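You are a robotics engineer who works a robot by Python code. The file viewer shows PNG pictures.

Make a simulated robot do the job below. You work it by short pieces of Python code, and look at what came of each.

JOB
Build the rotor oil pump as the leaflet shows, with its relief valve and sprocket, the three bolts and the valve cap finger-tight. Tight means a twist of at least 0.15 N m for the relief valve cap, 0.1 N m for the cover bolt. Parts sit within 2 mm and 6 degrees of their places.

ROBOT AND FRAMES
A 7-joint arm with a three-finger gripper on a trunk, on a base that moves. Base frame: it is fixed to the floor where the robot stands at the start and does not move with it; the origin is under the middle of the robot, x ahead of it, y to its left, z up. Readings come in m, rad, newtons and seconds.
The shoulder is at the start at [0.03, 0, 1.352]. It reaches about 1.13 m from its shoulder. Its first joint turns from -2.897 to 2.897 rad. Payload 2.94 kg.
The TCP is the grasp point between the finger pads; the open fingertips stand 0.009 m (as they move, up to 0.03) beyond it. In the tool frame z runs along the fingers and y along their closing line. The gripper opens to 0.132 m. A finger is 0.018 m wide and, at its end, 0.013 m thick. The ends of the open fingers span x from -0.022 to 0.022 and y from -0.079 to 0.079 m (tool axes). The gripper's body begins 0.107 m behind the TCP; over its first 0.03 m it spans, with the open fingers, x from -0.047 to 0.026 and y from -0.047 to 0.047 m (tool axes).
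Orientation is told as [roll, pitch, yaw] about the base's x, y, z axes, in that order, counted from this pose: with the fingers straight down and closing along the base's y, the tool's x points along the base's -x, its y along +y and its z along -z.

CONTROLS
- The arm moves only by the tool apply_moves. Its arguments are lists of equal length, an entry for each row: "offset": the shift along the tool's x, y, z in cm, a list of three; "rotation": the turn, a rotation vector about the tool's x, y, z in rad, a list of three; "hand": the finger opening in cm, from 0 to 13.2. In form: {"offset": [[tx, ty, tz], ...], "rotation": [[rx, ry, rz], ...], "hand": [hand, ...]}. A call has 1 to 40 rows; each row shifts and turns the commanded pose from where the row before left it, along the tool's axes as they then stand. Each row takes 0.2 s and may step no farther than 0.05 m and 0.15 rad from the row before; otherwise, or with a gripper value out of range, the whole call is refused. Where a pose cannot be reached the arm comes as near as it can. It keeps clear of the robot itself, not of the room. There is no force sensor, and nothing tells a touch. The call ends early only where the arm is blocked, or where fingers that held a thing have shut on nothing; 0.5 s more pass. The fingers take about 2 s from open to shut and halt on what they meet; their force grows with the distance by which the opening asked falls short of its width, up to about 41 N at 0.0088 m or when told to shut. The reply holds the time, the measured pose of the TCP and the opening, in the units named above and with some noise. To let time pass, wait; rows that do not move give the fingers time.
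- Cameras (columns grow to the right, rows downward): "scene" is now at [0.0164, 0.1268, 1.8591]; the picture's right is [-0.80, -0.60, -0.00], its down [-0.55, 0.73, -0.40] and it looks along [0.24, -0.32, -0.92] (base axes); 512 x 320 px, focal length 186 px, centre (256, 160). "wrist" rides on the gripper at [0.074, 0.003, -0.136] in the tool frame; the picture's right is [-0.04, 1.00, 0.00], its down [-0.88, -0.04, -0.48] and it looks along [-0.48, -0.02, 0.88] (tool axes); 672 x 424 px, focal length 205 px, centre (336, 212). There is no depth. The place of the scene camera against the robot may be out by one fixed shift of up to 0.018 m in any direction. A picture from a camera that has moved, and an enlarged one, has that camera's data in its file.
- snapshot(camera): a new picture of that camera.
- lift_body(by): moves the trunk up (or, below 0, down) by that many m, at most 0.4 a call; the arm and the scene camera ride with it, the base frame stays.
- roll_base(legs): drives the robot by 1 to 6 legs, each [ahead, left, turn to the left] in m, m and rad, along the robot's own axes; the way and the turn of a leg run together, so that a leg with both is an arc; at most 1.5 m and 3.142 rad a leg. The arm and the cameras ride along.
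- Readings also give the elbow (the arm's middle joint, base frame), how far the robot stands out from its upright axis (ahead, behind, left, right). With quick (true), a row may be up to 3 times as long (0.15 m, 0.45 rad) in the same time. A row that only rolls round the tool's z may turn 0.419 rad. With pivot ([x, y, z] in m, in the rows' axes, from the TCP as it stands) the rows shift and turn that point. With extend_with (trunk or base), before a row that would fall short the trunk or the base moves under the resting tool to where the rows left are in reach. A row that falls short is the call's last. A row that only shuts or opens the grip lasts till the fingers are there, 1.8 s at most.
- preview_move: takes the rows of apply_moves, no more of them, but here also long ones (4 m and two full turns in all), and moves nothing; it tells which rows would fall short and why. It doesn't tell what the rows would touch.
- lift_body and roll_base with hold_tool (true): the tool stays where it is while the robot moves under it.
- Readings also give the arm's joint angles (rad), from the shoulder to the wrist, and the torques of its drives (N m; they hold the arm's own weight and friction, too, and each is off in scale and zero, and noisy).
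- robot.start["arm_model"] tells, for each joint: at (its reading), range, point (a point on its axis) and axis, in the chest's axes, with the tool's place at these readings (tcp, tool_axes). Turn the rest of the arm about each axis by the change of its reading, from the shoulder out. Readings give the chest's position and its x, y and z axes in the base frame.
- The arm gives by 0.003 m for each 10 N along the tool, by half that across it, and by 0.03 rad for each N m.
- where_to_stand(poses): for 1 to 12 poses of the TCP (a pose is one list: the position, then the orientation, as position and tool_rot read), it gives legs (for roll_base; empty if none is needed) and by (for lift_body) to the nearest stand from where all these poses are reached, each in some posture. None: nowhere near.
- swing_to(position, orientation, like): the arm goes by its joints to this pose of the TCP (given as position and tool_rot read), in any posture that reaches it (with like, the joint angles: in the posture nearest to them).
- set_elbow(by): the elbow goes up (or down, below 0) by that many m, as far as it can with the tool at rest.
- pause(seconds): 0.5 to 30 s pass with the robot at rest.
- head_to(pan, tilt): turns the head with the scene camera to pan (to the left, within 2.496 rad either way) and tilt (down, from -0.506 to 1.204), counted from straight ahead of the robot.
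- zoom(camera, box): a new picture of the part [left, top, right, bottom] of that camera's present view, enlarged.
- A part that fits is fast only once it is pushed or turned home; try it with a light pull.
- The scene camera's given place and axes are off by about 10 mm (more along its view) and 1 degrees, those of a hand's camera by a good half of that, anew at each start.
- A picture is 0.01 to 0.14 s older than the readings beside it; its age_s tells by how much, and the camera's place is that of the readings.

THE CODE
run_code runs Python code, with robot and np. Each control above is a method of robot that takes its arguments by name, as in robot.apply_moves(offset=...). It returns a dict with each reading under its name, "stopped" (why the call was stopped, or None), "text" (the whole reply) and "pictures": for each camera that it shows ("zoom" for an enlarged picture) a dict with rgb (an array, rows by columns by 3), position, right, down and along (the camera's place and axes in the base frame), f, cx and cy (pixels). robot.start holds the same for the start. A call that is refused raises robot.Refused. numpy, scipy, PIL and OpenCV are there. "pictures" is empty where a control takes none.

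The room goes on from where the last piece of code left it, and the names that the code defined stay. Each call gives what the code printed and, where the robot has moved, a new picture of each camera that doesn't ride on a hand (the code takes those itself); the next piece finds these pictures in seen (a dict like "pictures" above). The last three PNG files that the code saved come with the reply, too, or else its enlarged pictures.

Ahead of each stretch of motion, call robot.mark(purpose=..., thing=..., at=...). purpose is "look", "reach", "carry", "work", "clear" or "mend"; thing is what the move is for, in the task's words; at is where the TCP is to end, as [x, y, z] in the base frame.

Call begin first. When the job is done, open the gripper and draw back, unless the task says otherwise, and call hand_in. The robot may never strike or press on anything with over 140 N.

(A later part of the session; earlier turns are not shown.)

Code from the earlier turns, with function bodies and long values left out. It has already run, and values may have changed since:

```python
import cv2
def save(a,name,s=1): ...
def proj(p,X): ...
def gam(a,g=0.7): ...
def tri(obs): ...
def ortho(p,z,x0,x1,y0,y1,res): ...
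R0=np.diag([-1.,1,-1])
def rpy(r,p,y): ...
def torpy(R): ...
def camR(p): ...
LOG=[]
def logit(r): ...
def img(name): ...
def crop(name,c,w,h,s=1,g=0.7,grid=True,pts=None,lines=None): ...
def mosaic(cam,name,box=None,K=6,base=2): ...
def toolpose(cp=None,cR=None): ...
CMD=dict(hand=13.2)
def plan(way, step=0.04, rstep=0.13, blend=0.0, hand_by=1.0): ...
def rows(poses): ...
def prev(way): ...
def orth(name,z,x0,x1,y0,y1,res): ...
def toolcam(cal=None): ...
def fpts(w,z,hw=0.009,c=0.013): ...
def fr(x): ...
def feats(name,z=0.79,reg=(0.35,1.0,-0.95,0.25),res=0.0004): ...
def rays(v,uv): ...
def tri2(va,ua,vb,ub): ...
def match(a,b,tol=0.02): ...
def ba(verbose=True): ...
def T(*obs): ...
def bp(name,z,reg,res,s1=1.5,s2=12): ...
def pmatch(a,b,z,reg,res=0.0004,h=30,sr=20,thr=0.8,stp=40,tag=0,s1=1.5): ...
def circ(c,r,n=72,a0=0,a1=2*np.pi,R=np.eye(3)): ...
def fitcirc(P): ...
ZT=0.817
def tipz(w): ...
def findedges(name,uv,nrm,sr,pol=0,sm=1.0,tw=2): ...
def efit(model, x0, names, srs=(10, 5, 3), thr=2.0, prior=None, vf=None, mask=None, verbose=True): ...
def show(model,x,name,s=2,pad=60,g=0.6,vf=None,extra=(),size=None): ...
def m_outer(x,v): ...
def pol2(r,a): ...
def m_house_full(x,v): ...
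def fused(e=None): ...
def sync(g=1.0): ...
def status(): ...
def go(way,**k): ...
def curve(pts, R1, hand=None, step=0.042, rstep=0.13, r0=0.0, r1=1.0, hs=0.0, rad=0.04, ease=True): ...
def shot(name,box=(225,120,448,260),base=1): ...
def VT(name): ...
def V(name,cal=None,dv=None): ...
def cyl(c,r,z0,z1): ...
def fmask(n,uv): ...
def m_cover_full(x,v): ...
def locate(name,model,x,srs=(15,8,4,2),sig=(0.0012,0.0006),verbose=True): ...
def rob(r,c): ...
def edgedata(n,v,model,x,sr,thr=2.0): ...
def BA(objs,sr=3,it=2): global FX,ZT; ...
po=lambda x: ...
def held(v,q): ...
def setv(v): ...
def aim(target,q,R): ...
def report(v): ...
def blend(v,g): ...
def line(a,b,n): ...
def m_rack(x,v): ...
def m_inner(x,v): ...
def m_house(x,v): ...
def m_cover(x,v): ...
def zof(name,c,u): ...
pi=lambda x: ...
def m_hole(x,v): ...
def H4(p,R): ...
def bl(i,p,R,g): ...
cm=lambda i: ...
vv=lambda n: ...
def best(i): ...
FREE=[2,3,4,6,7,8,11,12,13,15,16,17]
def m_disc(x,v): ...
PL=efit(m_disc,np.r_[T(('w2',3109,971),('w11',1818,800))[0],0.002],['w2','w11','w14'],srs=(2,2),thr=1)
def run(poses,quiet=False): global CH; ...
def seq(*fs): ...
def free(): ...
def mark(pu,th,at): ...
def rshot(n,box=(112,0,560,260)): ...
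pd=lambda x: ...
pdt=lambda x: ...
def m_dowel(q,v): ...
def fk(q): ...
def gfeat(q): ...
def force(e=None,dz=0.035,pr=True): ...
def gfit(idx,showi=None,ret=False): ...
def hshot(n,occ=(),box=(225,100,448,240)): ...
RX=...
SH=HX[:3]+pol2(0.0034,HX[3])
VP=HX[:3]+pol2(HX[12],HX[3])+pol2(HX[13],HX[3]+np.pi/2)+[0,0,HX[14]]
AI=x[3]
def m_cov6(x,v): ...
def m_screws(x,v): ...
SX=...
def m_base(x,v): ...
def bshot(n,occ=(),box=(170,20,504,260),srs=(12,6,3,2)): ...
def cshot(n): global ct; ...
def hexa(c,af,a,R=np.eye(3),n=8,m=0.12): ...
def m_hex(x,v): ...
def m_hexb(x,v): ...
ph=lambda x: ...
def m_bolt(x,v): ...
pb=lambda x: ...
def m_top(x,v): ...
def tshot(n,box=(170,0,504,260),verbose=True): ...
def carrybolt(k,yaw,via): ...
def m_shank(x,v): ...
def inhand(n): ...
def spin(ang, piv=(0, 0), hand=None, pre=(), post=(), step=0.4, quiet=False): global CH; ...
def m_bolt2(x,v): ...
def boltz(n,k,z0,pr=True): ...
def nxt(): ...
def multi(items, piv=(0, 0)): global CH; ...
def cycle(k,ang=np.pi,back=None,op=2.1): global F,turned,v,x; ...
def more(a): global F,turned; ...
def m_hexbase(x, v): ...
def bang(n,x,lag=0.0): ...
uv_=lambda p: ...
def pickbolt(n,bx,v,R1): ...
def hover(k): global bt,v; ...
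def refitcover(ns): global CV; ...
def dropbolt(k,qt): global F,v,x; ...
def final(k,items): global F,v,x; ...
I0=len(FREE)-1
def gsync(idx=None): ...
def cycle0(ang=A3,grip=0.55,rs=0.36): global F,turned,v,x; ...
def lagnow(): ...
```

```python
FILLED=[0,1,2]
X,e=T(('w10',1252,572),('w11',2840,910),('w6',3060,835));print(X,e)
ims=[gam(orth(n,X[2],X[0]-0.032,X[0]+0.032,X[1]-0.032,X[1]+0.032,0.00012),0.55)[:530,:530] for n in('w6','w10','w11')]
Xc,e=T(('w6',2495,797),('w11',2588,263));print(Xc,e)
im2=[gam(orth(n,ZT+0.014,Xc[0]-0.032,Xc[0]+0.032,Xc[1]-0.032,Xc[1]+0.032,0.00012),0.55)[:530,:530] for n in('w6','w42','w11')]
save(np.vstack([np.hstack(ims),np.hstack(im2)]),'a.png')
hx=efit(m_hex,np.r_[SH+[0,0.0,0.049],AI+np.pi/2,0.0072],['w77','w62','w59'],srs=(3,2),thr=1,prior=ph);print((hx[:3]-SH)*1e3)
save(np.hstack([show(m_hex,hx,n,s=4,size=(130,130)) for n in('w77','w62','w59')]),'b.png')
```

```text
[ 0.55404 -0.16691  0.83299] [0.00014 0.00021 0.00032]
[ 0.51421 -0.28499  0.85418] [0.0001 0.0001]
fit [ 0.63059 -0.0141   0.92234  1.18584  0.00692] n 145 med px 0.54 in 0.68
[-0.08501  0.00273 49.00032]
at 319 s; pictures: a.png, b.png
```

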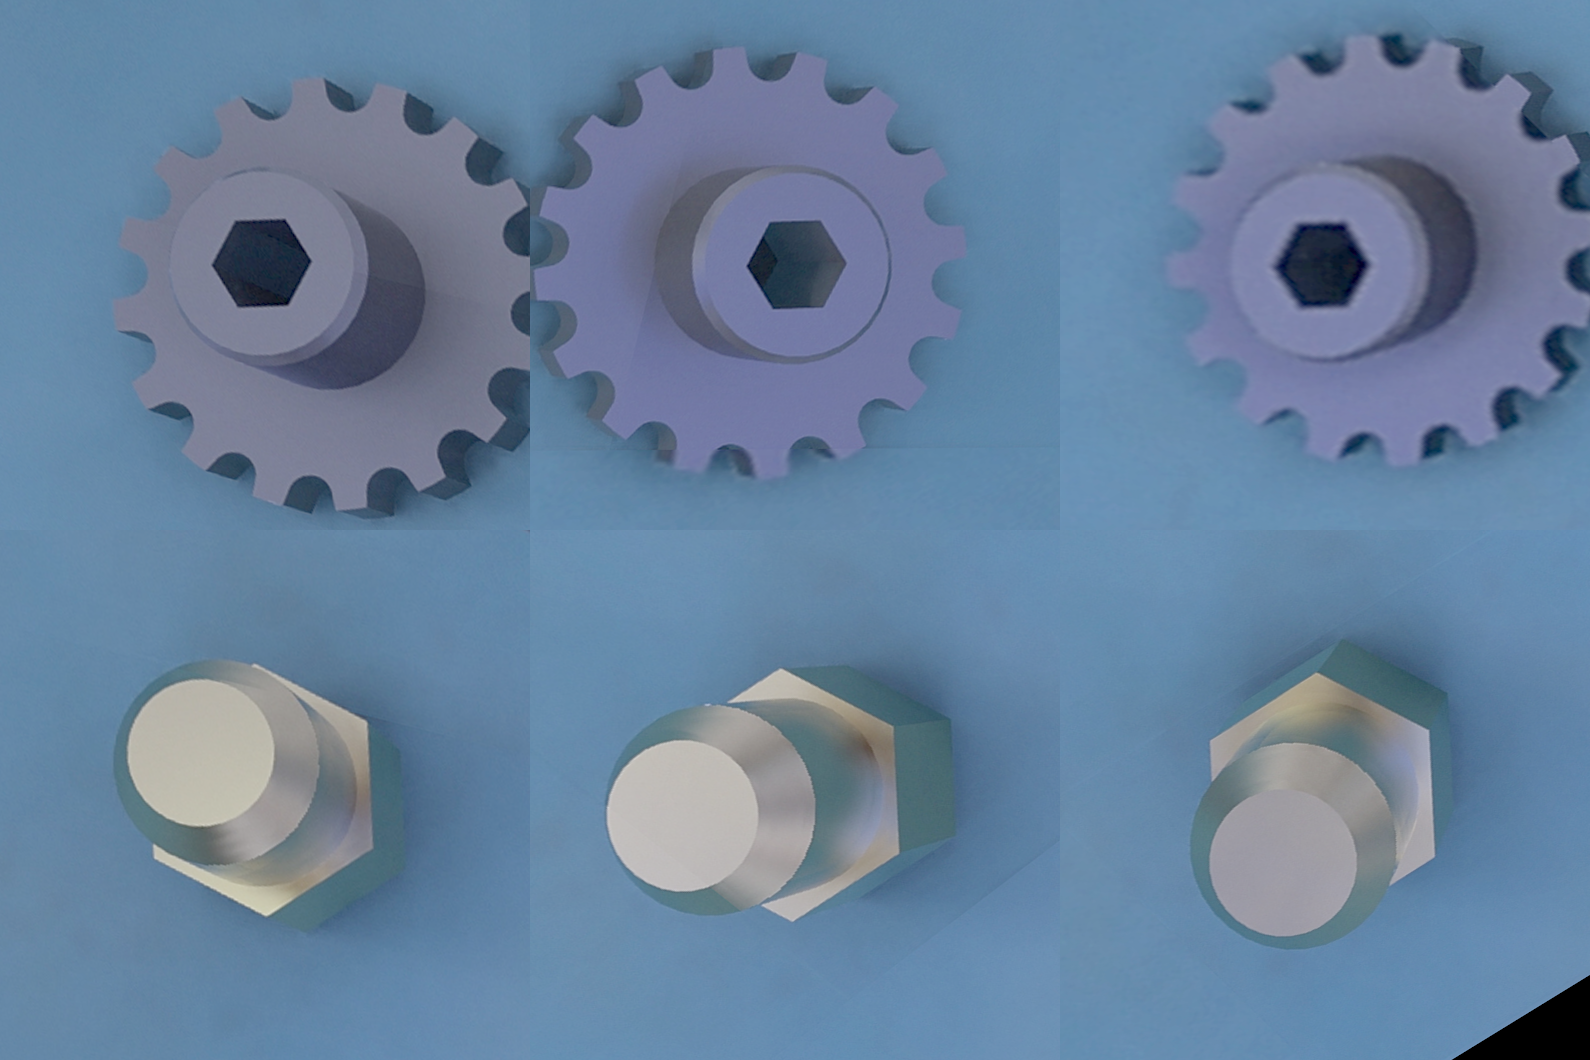

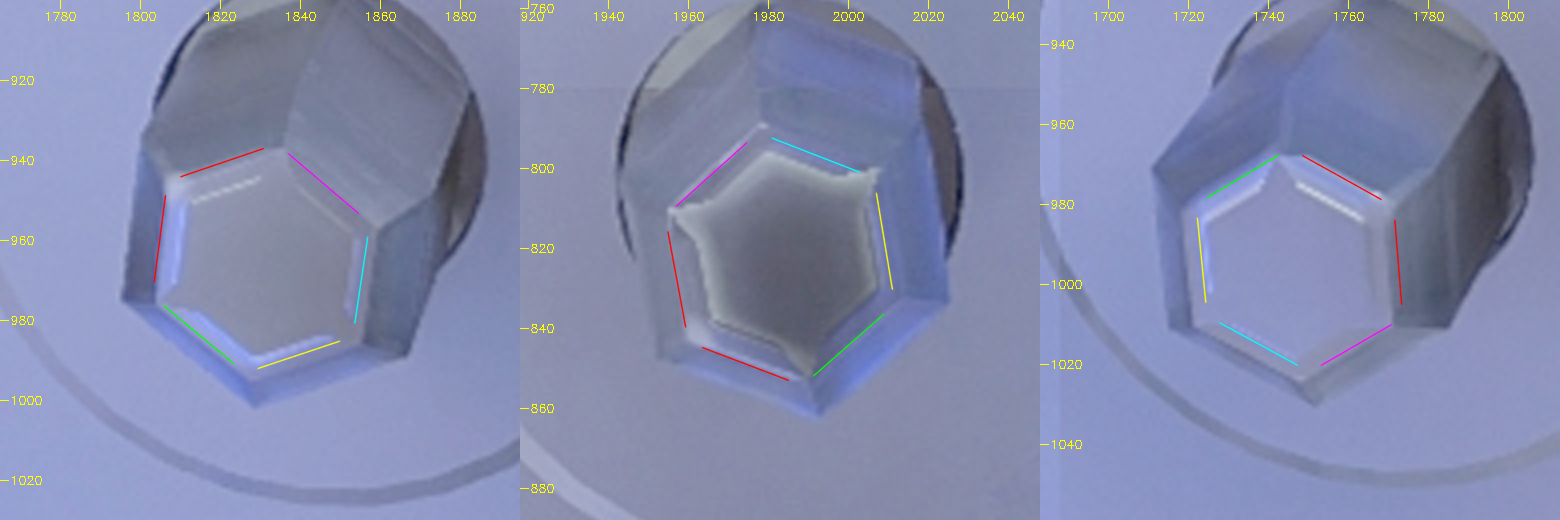

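```python
def m_spk(x,v): return [(L,1) for L in hexa(x[:3],x[4],x[3])]
KX=efit(m_spk,np.r_[X,-0.5,0.0106],['w6','w10'],srs=(3,2))
mark('clear','cover bolt',CMD['p']+[0,0,0.04])
r=run(seq(lambda:plan([(CMD['p'],None,1.9)]),lambda:curve([CMD['p']+[0,0,0.02],CMD['p']+[-0.004,-0.01,0.04]],None,step=0.015,rad=0.008)));free()
n=nxt();v=tshot(n);save(show(m_top,None,n,s=1,size=(1200,1000)),'b.png')
gsync();R1=rpy(0,0,1.5);tg=KX[:3]+[0,0,0.03+0.008]
mark('reach','sprocket',tg-[0,0,0.017])
r=run(curve([tg+[0.004,0.008,0.07],tg],R1,hand=3.6,hs=0.2,r1=0.9,rad=0.04));free()
n=nxt();shot(n,(112,0,560,260));v=V(n)
kx=efit(m_spk,KX,[n],srs=(10,4,2),prior=lambda x:[(x[2]-KX[2])/1e-5])
print('part in tool',R0@v['tR'].T@(kx[:3]-v['tp'])*1e3)
save(crop(n,(2016,900),2400,1500,0.6,lines=[proj(v,c[0]) for c in m_spk(kx,v)+m_screws(SX,v)]),'a.png')
```

```text
fit [ 0.55434 -0.16662  0.83346 -0.49014  0.01039] n 96 med px 0.11 in 1.00
t 321.4 p [ 0.61337 -0.05916  0.96158] rpy [ 0.0034 -0.0008  1.9109] w 0.0191 | err mm [-1.44 -1.34 -0.19] mrad [-0.4  3.5  5.3] | q7 -1.337 tq [-1.05, -23.3, -32.76, -7.47, 0.11, 0.13, -0.05] 
locate w94 mrad [ 0.3 -0.7 -0.1] mm [ 0.55 -0.26  0.42] n 108 med px 0.25
vis p [ 0.61392 -0.05941  0.962  ] rpy [ 0.0027  -0.00082  1.91083] vs cmd mm [-0.9  -1.59  0.23] mrad [-0.1  2.8  5.2]
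t 323.2 p [ 0.55462 -0.16884  0.87274] rpy [-0.00139  0.00191  1.50139] w 0.0361 | err mm [ 0.27 -2.21  1.28] mrad [-2.  -1.3  1.4] | q7 -1.025 tq [-0.02, -21.01, -27.71, -4.06, 0.13, -0.08, -0.11] 
fit [ 0.55461 -0.16694  0.83346 -0.48886  0.0104 ] n 49 med px 0.05 in 1.00
part in tool [  1.97013   0.19617 -39.27604]
at 323 s; pictures: scene, b.png, a.png
```

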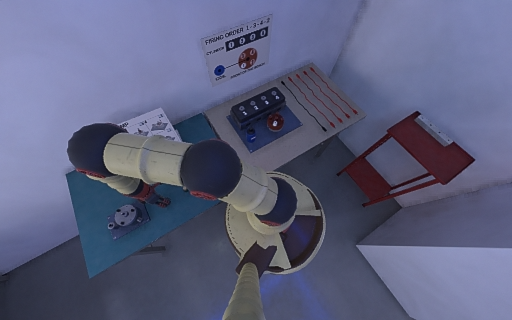

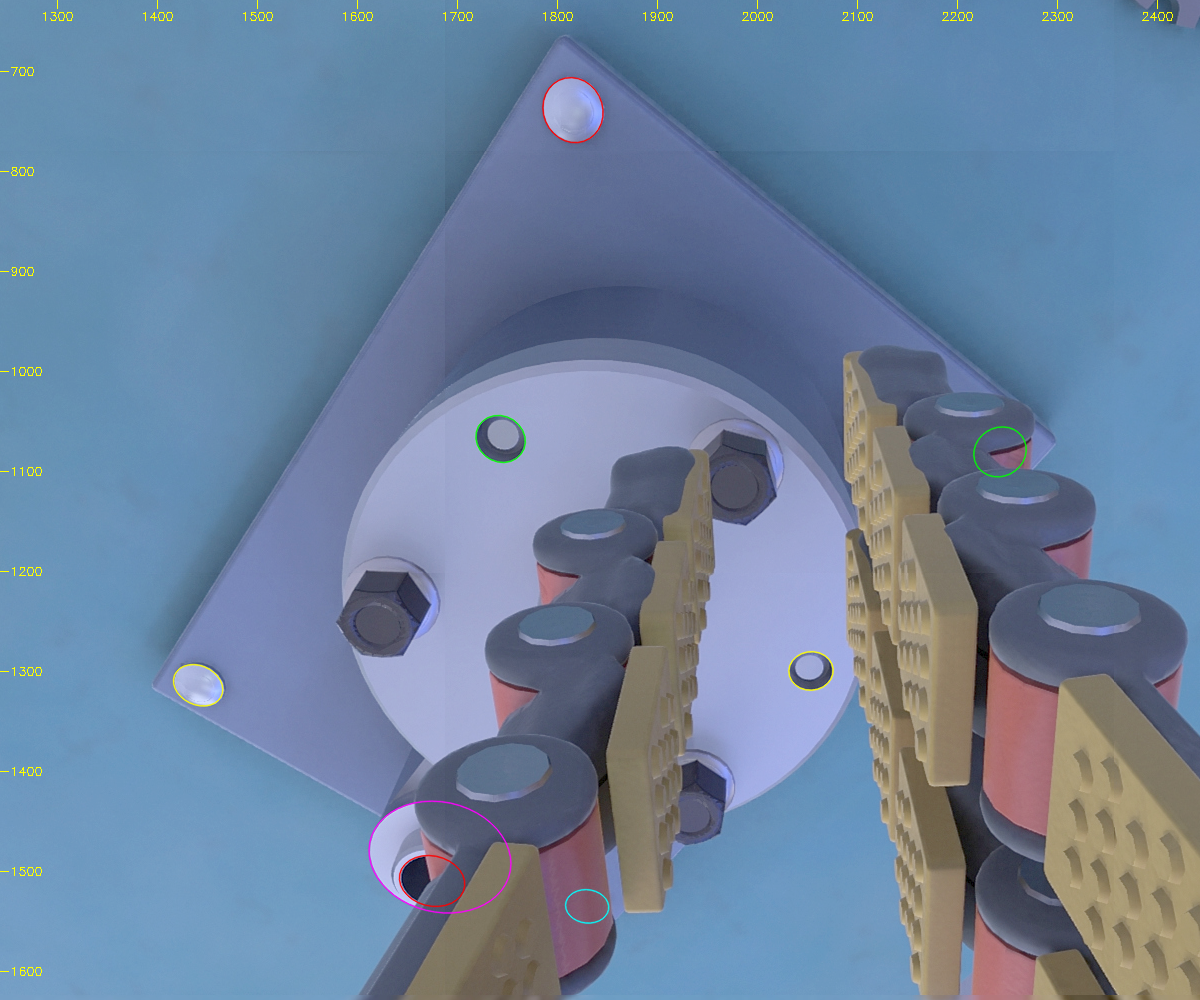

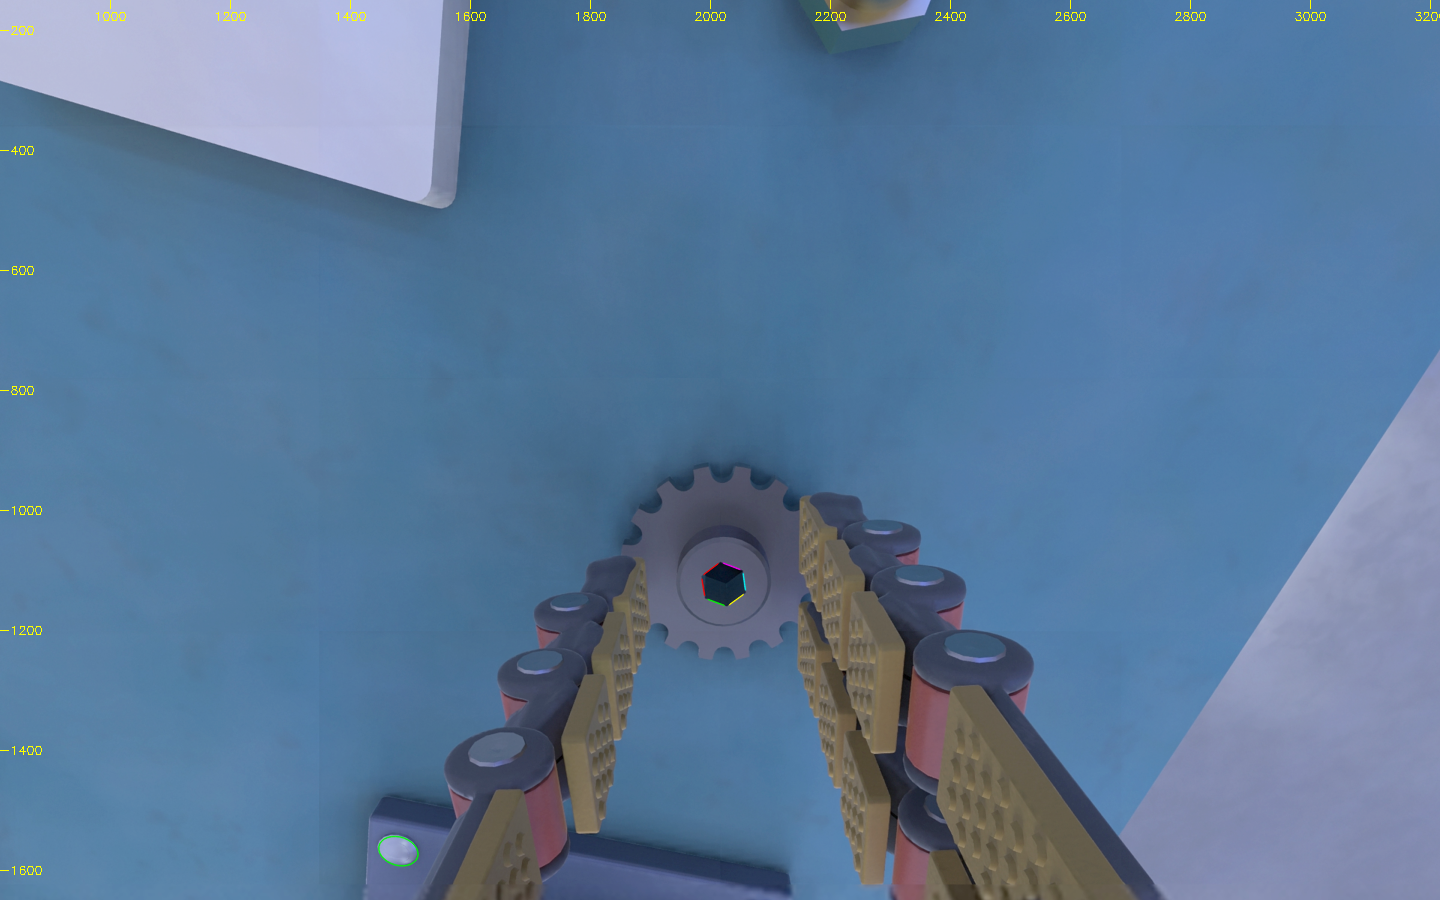

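```python
v=locate(n,lambda x,v:m_spk(KX,v)+m_rack(RX,v)+m_screws(SX,v)[1:2],None,srs=(8,4,2));report(v)
blend(v,0.6);tg=aim([KX[0],KX[1],0.8543],[0.0001,0.0003,0],R1)
r=go([(tg,R1,3.3,0.007),(tg,R1,1.6)]);force()
n=nxt();shot(n,(112,0,448,280));v=locate(n,lambda x,v:m_rack(RX,v)+m_screws(SX,v)[1:2],None,srs=(8,4,2));report(v)
kx=efit(m_spk,KX,[n],srs=(10,4,2),prior=lambda x:[(x[2]-KX[2])/1e-5])
qk=R0@v['tR'].T@(kx[:3]-v['tp']);print('part in tool',qk*1e3);tilt0=torpy(v['tR'])
kt=efit(m_spk,np.r_[qk,kx[3]-tilt0[2],kx[4]],[n],srs=(3,2),vf=VT,prior=lambda x:[(x[2]-qk[2])/1e-5])
save(show(m_spk,kx,n,s=2,size=(500,500)),'a.png')
```

```text
locate w95 mrad [ 0.1 -0.1 -0.4] mm [-0.21  0.25  0.15] n 109 med px 0.35
vis p [ 0.55441 -0.16858  0.87289] rpy [-0.00149  0.00181  1.501  ] vs cmd mm [ 0.06 -1.96  1.43] mrad [-1.9 -1.4  1. ]
t 325.6 p [ 0.55316 -0.16528  0.85475] rpy [ 0.00202 -0.00593  1.49994] w 0.0232 | err mm [-1.47  1.46  0.45] mrad [ 6.1  1.6 -0.1] | q7 -1.051 tq [-0.78, -21.28, -27.48, -3.91, 0.14, 0.11, -0.06] 
pushes with N [-0.4 -0.2  0.5] twist 0.02 dtau [-0.3  -0.2   0.24  0.28 -0.07  0.12  0.02]
locate w96 mrad [-0.3 -0.3  0.2] mm [ 0.51 -0.92  0.44] n 58 med px 0.40
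vis p [ 0.55367 -0.16621  0.8552 ] rpy [ 0.00174 -0.00561  1.50018] vs cmd mm [-0.96  0.54  0.9 ] mrad [5.7 1.3 0.2]
fit [ 0.55317 -0.16694  0.83346 -0.47924  0.01044] n 49 med px 0.07 in 1.00
part in tool [ -0.89078   0.40815 -21.73613]
fit [-0.00089  0.00041 -0.02174 -1.9789   0.01043] n 49 med px 0.07 in 1.00
at 326 s; pictures: scene, a.png
```

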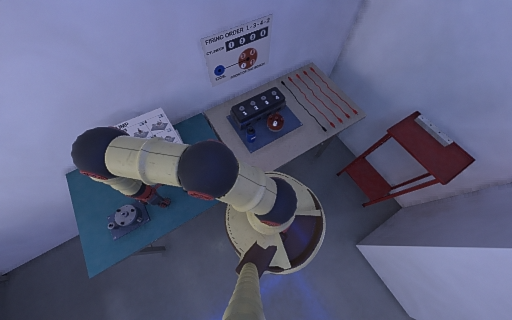

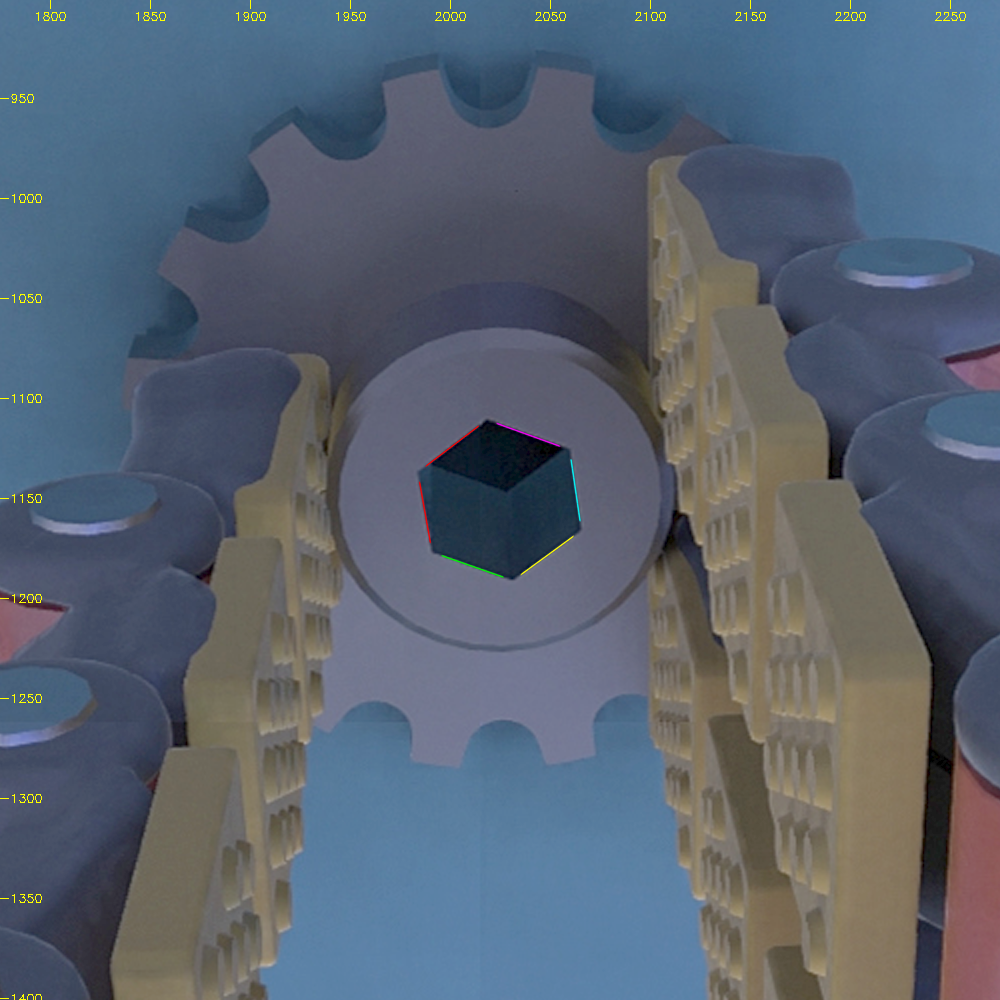

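```python
print(CMD['p'], torpy(CMD['R']), CMD['hand'])
print(SH, VP, PL, Xc, qk, kt)
print(LOG[-1].keys() if isinstance(LOG[-1],dict) else type(LOG[-1]))
```

```text
[ 0.55464 -0.16674  0.8543 ] [0.  0.  1.5] 1.6
[ 0.63068 -0.0141   0.87334] [0.65351 0.06861 0.87944] [ 0.6334  -0.3451   0.86917  0.00209] [ 0.51421 -0.28499  0.85418] [-0.00089  0.00041 -0.02174] [-0.00089  0.00041 -0.02174 -1.9789   0.01043]
dict_keys(['stopped', 'text', 'clock', 'position', 'tool_rot', 'width', 'joint angles', 'joint torques', 'elbow', "joints allow a turn about the tool's z of", 'trunk travel left (down, up)', 'robot x, y, heading', 'stands out', 'chest position', 'chest axes', 'head pan, tilt', 'cp', 'cR', 'tc', 'Rc', 'cmd', 'ch'])
at 326 s; pictures: none, as the robot has not moved
```

```python
print(FREE[-10:],len(LOG),I0)
r=robot.snapshot(camera='wrist');save(cv2.resize(gam(r['pictures']['wrist']['rgb'],0.7).astype(np.uint8),None,fx=2,fy=2),'a.png')
r=robot.snapshot(camera='scene');save(cv2.resize(r['pictures']['scene']['rgb'],None,fx=2.5,fy=2.5),'b.png')
```

```text
[45, 68, 69, 71, 85, 86, 87, 89, 108, 109] 111 28
at 326 s; pictures: a.png, b.png
```

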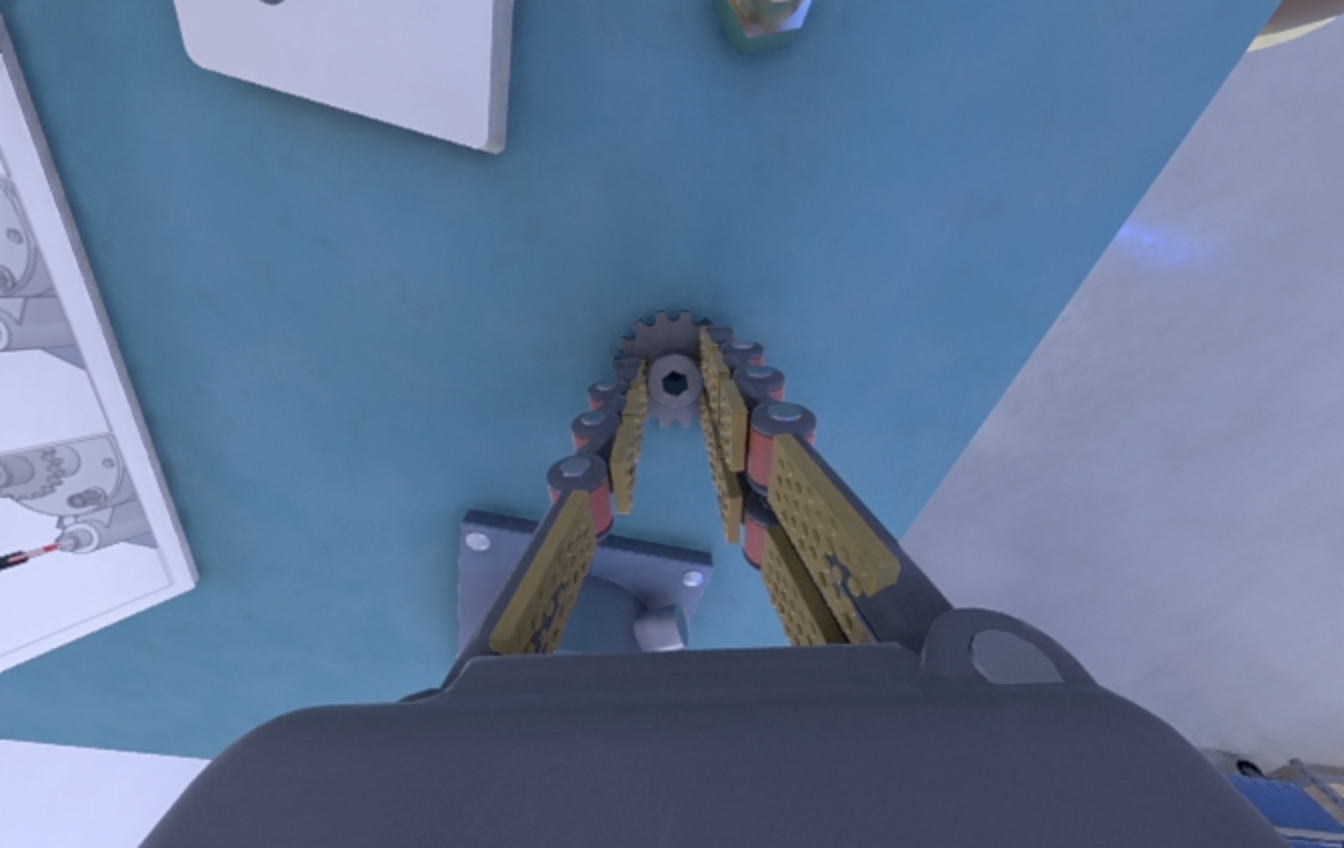

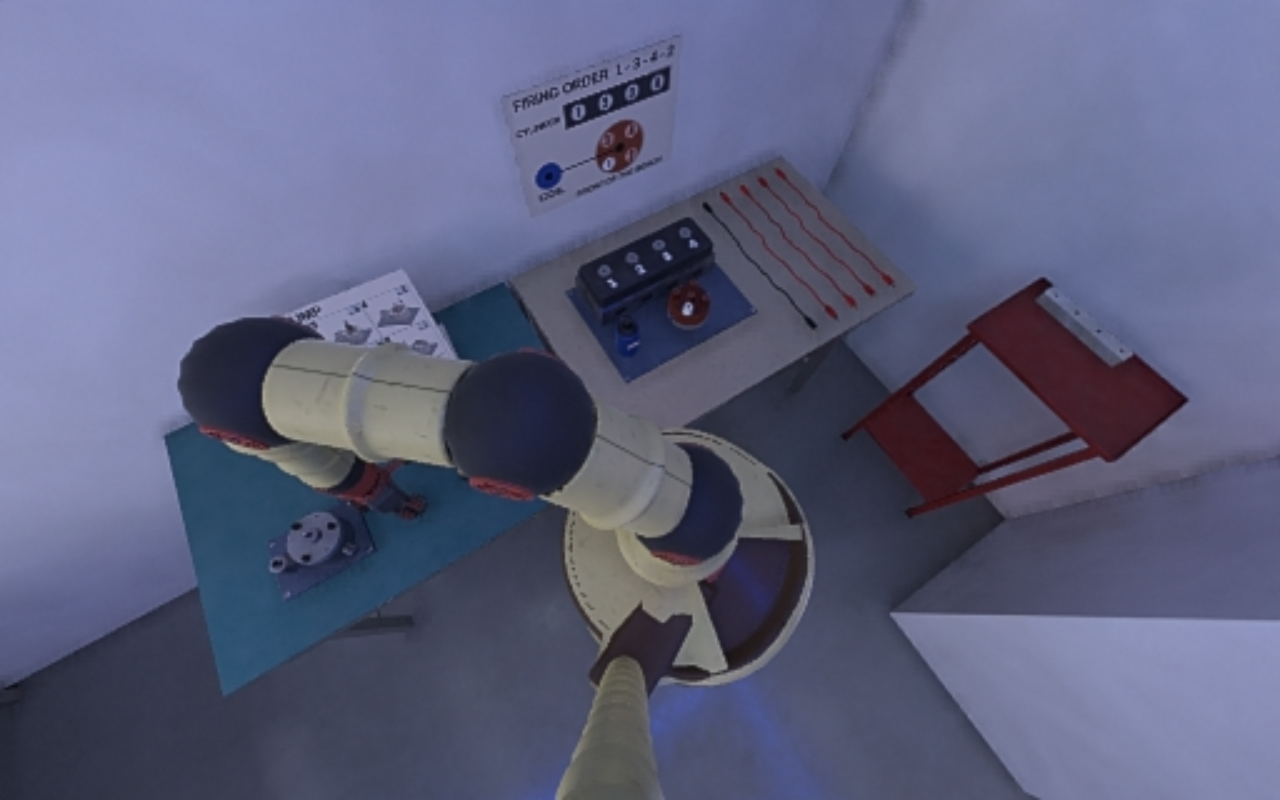

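```python
gsync();print(CMD['p'],torpy(CMD['R']))
Rk=rpy(0,0,0.04)
SHt=np.array([0.6306,-0.0141,0.9223])
ph=aim([SHt[0],SHt[1],0.9223+0.016+0.007],qk,Rk)
mark('carry','sprocket',aim([SHt[0],SHt[1],0.9214],qk,Rk))
p0=CMD['p'].copy()
P=curve([[p0[0],p0[1],0.93],[0.60,-0.075,0.985],[ph[0],ph[1],0.985],ph],Rk,r0=0.08,r1=0.85)
print(len(P));print(np.round([q[0] for q in P],3))
run(P);free();force()
n=nxt();v=tshot(n)
save(crop(n,(2022,900),2000,1500,0.55),'a.png')
```

```text
[ 0.55461 -0.16598  0.85371] [ 0.00062 -0.00059  1.49959]
24
[[ 0.555 -0.166  0.858]
 [ 0.555 -0.166  0.863]
 [ 0.555 -0.166  0.869]
 [ 0.555 -0.166  0.876]
 [ 0.555 -0.166  0.884]
 [ 0.555 -0.166  0.895]
 [ 0.555 -0.165  0.906]
 [ 0.557 -0.161  0.919]
 [ 0.56  -0.154  0.932]
 [ 0.566 -0.143  0.943]
 [ 0.572 -0.13   0.952]
 [ 0.579 -0.116  0.96 ]
 [ 0.586 -0.103  0.968]
 [ 0.593 -0.089  0.975]
 [ 0.6   -0.075  0.981]
 [ 0.607 -0.062  0.984]
 [ 0.613 -0.05   0.985]
 [ 0.619 -0.039  0.985]
 [ 0.623 -0.03   0.985]
 [ 0.627 -0.023  0.983]
 [ 0.63  -0.017  0.981]
 [ 0.632 -0.014  0.976]
 [ 0.632 -0.014  0.972]
 [ 0.632 -0.014  0.967]]
t 330.9 p [ 0.63154 -0.01341  0.96728] rpy [ 0.00373 -0.00217  0.04264] w 0.0232 | err mm [0.03 1.06 0.25] mrad [ 3.8 -2.   2.6] | q7 0.569 tq [-1.18, -25.57, -33.82, -7.95, 0.15, -0.12, -0.05] 
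pushes with N [0.1 0.2 0.3] twist 0.03 dtau [-0.67 -0.58 -0.34 -0.02 -0.06 -0.1   0.03]
locate w97 mrad [ 0.4 -0.3  0.4] mm [ 0.01 -0.02  0.28] n 157 med px 0.38
vis p [ 0.63155 -0.01343  0.96756] rpy [ 0.00416 -0.00253  0.04307] vs cmd mm [0.05 1.04 0.52] mrad [ 4.3 -2.4  3.1]
at 331 s; pictures: scene, a.png
```

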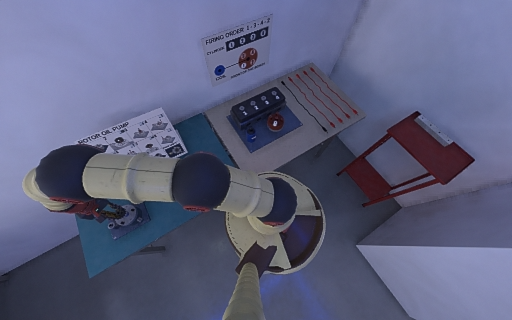

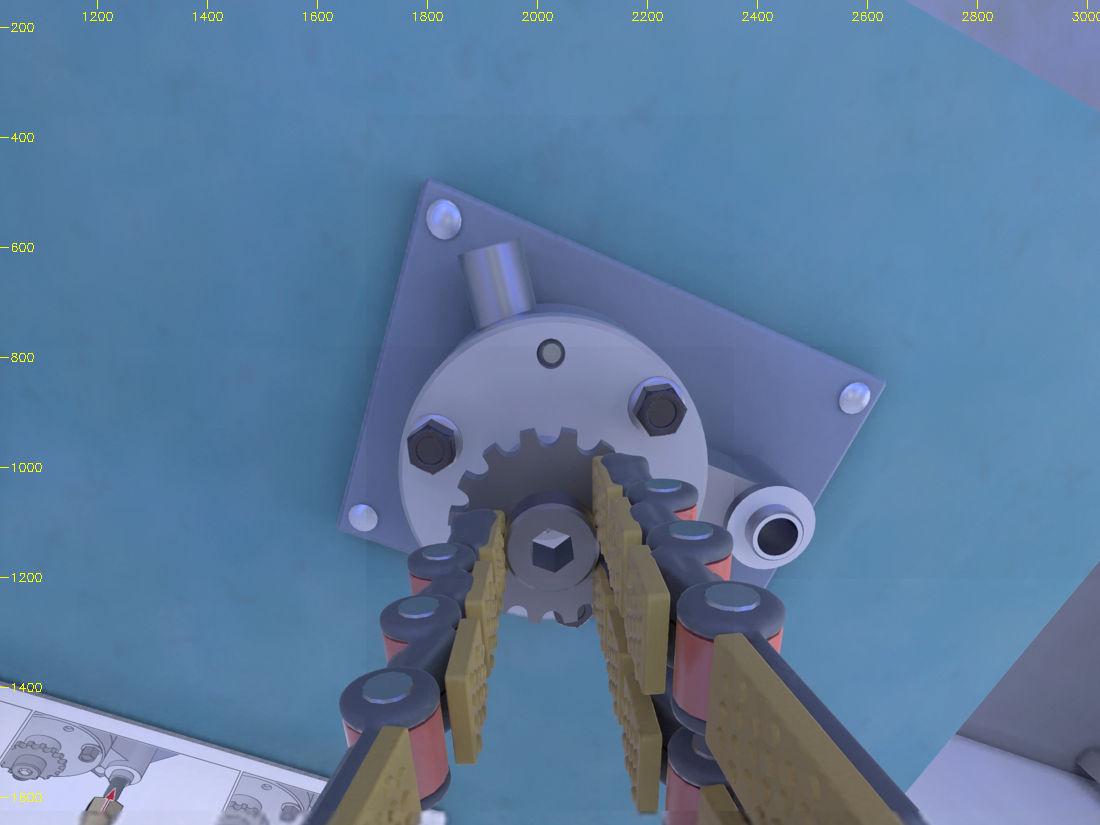

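```python
k2=efit(m_spk,kt,[n],srs=(6,3,2),vf=VT,prior=lambda x:np.array([(x[2]-kt[2])/0.00005,(x[4]-kt[4])/0.0001]))
print(kt,k2)
c=held(v,k2[:3]);b=held(v,k2[:3]-[0,0,0.016]);print('top',c,'bottom',b,'vs shaft',(b-SHt)*1e3,'angle',k2[3]+torpy(v['tR'])[2],(k2[3]+torpy(v['tR'])[2])%(np.pi/3),1.20%(np.pi/3))
L=[proj(v,l) for l in hexa(SHt,0.0072,1.2,m=0)]+[proj(v,l) for l in hexa(SHt-[0,0,0.004],0.010,1.2,m=0)]
save(np.hstack([crop(n,(2026,1150),160,160,4,g=0.6),crop(n,(2026,1150),160,160,4,g=0.6,lines=L+[proj(VT(n),q[0]) for q in m_spk(k2,None)])]),'a.png')
```

```text
fit [-0.00086  0.00043 -0.02174 -1.98103  0.01044] n 39 med px 0.10 in 0.82
[-0.00089  0.00041 -0.02174 -1.9789   0.01043] [-0.00086  0.00043 -0.02174 -1.98103  0.01044]
top [ 0.63072 -0.01295  0.94583] bottom [ 0.63076 -0.01288  0.92983] vs shaft [0.16115 1.21707 7.52521] angle -1.9379607002023356 0.1564344021908597 0.15280244880340232
at 331 s; pictures: a.png
```

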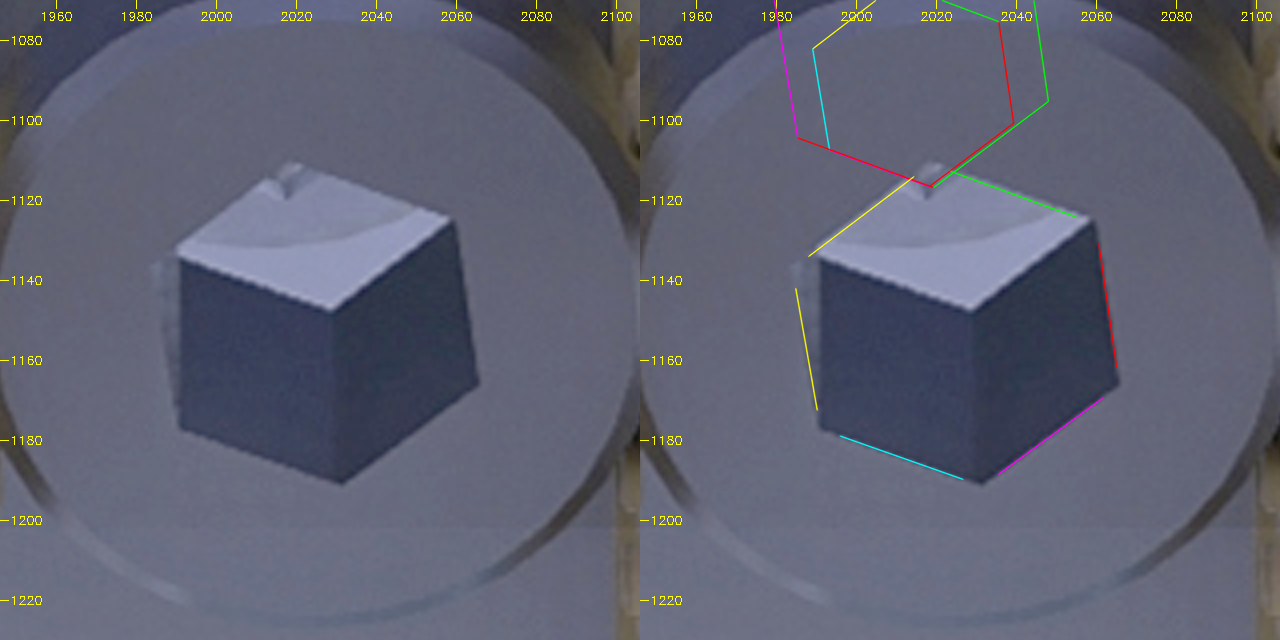

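```python
blend(v,0.6)
Rk=rpy(0.001,-0.004,0.039);qk=k2[:3]
pz=lambda zb:aim([SHt[0],SHt[1],zb],qk-[0,0,0.016],Rk)
go([(pz(0.9240),Rk,None),(pz(0.9160),Rk,None,0.002)]);force()
n=nxt();v=tshot(n)
k3=efit(m_spk,k2,[n],srs=(6,3,2),vf=VT,prior=lambda x:np.array([(x[2]-kt[2])/0.00005,(x[4]-kt[4])/0.0001]))
print(held(v,qk-[0,0,0.016]))
save(crop(n,(2026,1130),500,450,2,g=0.6),'a.png')
```

```text
t 332.1 p [ 0.63091 -0.01352  0.95459] rpy [ 0.00322 -0.00129  0.03456] w 0.0232 | err mm [-0.42  1.01  0.85] mrad [ 2.1  2.8 -4.4] | q7 0.579 tq [-1.14, -25.81, -33.51, -7.69, 0.34, -0.03, -0.08] 
pushes with N [-0.5  0.6  0.5] twist -0.00 dtau [-0.63 -0.76 -0.2   0.1   0.13 -0.01 -0.  ]
locate w98 mrad [-0.1 -0.4  0.2] mm [-0.04 -1.13  0.31] n 158 med px 0.36
vis p [ 0.63087 -0.01466  0.9549 ] rpy [ 0.0031  -0.00164  0.03472] vs cmd mm [-0.46 -0.12  1.17] mrad [ 2.   2.4 -4.3]
fit [-0.00086  0.00041 -0.02174 -1.97616  0.01043] n 44 med px 0.07 in 0.89
[ 0.63005 -0.01414  0.91717]
at 332 s; pictures: scene, a.png
```

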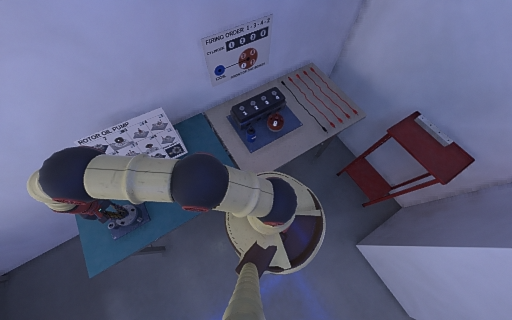

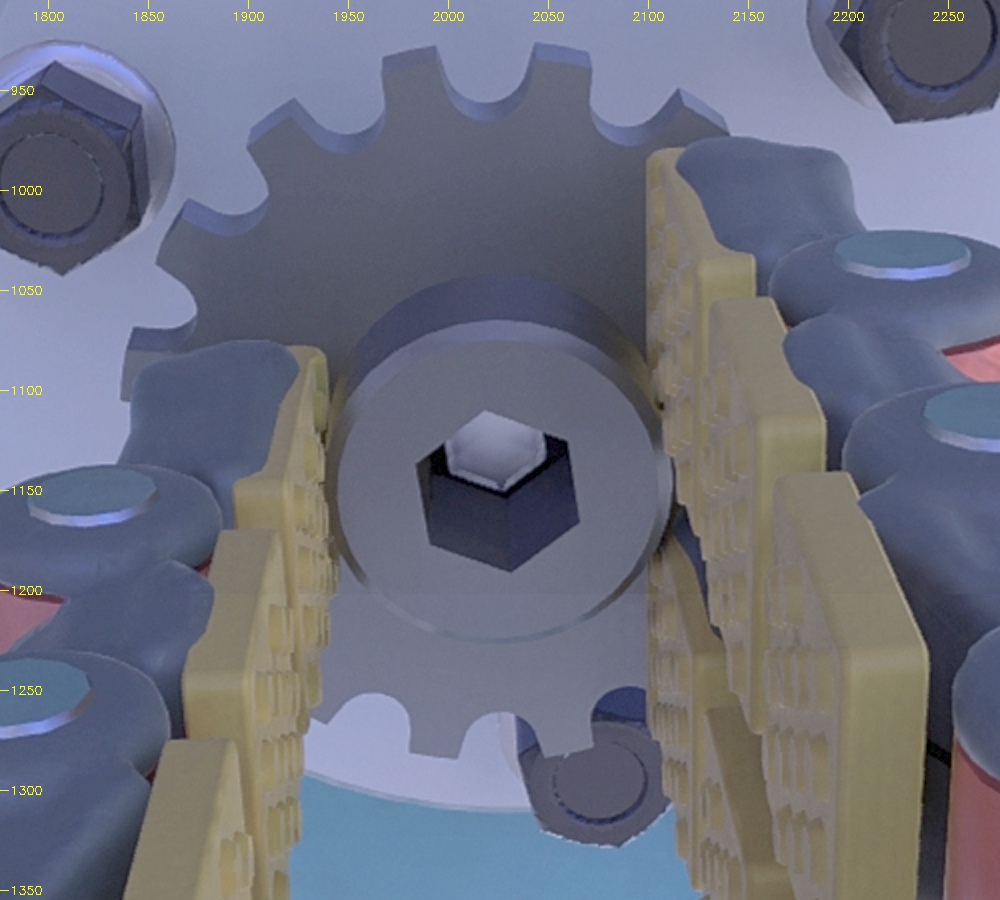

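```python
go([(pz(0.9035)+[0.0002,0,0],Rk,None,0.0025)]);force()
n=nxt();v=tshot(n)
k3=efit(m_spk,k2,[n],srs=(6,3,2),vf=VT,prior=lambda x:np.array([(x[2]-kt[2])/0.00005,(x[4]-kt[4])/0.0001]))
print(held(v,qk-[0,0,0.016]))
save(crop(n,(2026,1130),500,450,2,g=0.6),'a.png')
```

```text
t 333.5 p [ 0.63046 -0.01392  0.94269] rpy [ 0.00437 -0.0006   0.03437] w 0.0232 | err mm [-1.07  0.62  1.45] mrad [ 3.2  3.5 -4.6] | q7 0.578 tq [-0.58, -24.25, -31.22, -6.95, 0.53, -0.05, -0.15] 
pushes with N [-0.6  1.  -2.4] twist -0.07 dtau [-0.07  0.93  2.    0.77  0.32 -0.03 -0.07]
locate w99 mrad [ 0.  -0.9  0.1] mm [ 0.98 -0.28  0.38] n 157 med px 0.29
vis p [ 0.63144 -0.01421  0.94307] rpy [ 0.00438 -0.00146  0.03452] vs cmd mm [-0.08  0.33  1.83] mrad [ 3.3  2.7 -4.5]
fit [-0.0009   0.00038 -0.02174 -1.98146  0.01043] n 50 med px 0.09 in 1.00
[ 0.63062 -0.01364  0.90534]
at 334 s; pictures: scene, a.png
```

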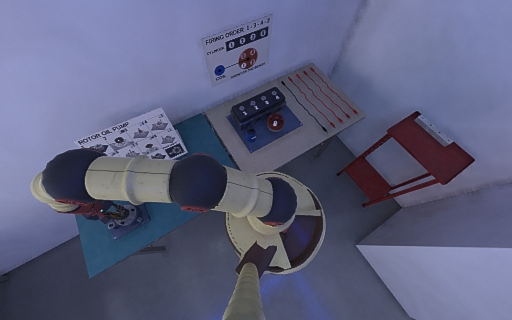

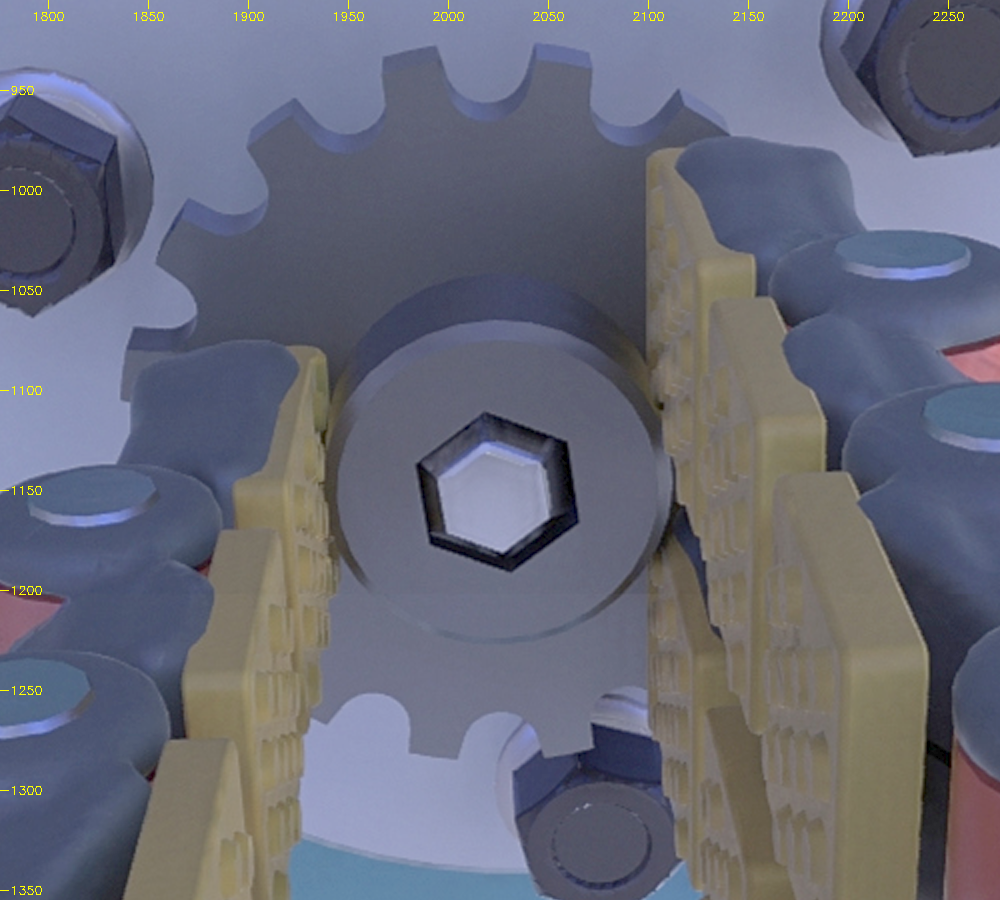

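```python
mark('work','sprocket',CMD['p']-[0,0,0.003])
go([(CMD['p']-[0,0,0.003],None,None,0.0015)]);force()
n=nxt();v=tshot(n)
k3=efit(m_spk,k2,[n],srs=(6,3,2),vf=VT,prior=lambda x:np.array([(x[2]-kt[2])/0.00005,(x[4]-kt[4])/0.0001]))
print(held(v,qk-[0,0,0.016]))
ims=[]
for nm in ['w2','w11','w12','w14','w26','w42','w75']:
    vv=V(nm);c=proj(vv,np.array([0.6265,-0.3638,0.845]));print(nm,vv['tp'],torpy(vv['tR']),c)
    ims.append(crop(nm,c,400,400,1.1,g=0.7))
ims.append(ims[0]*0)
save(np.vstack([np.hstack(ims[:4]),np.hstack(ims[4:])]),'a.png')
```

```text
t 334.1 p [ 0.63028 -0.01401  0.94267] rpy [ 0.00524 -0.00191  0.03333] w 0.0232 | err mm [-1.25  0.53  4.44] mrad [ 4.2  2.2 -5.7] | q7 0.576 tq [1.82, -20.99, -28.37, -6.49, -0.14, -0.67, -0.12] 
pushes with N [ 3.1 -0.7 -8.8] twist -0.04 dtau [ 2.33  4.23  4.85  1.23 -0.35 -0.65 -0.04]
locate w100 mrad [ 0.3 -0.7  0.8] mm [ 0.94 -0.27  0.41] n 157 med px 0.36
vis p [ 0.63122 -0.01428  0.94309] rpy [ 0.0055  -0.00263  0.03411] vs cmd mm [-0.31  0.25  4.85] mrad [ 4.4  1.5 -4.9]
fit [-0.00088  0.00039 -0.02174 -1.98075  0.01042] n 50 med px 0.06 in 1.00
[ 0.63044 -0.01367  0.90535]
w2 [ 0.58211 -0.56345  0.98171] [ 0.00425  0.0034  -0.20074] [2938.07617  933.27448]
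w11 [ 0.65066 -0.29752  0.94255] [-0.00013 -0.0013   0.58496] [1757.33666  683.82083]
w12 [ 0.65131 -0.29885  0.90634] [0.00323 0.00051 0.59346] [1725.60686  696.69002]
w14 [ 0.64795 -0.26824  0.95618] [0.00494 0.00214 0.60227] [1614.72124  592.44281]
w26 [ 0.60003 -0.45468  0.88184] [ 0.00368 -0.00085 -0.59747] [2670.54113  889.98748]
w42 [ 0.58645 -0.34634  0.89677] [0.0015  0.00061 0.68862] [1790.0613  1206.49791]
w75 [ 0.55438 -0.42987  0.90196] [0.0014  0.00077 1.73258] [1584.25619 1369.99469]
at 334 s; pictures: scene, a.png
```

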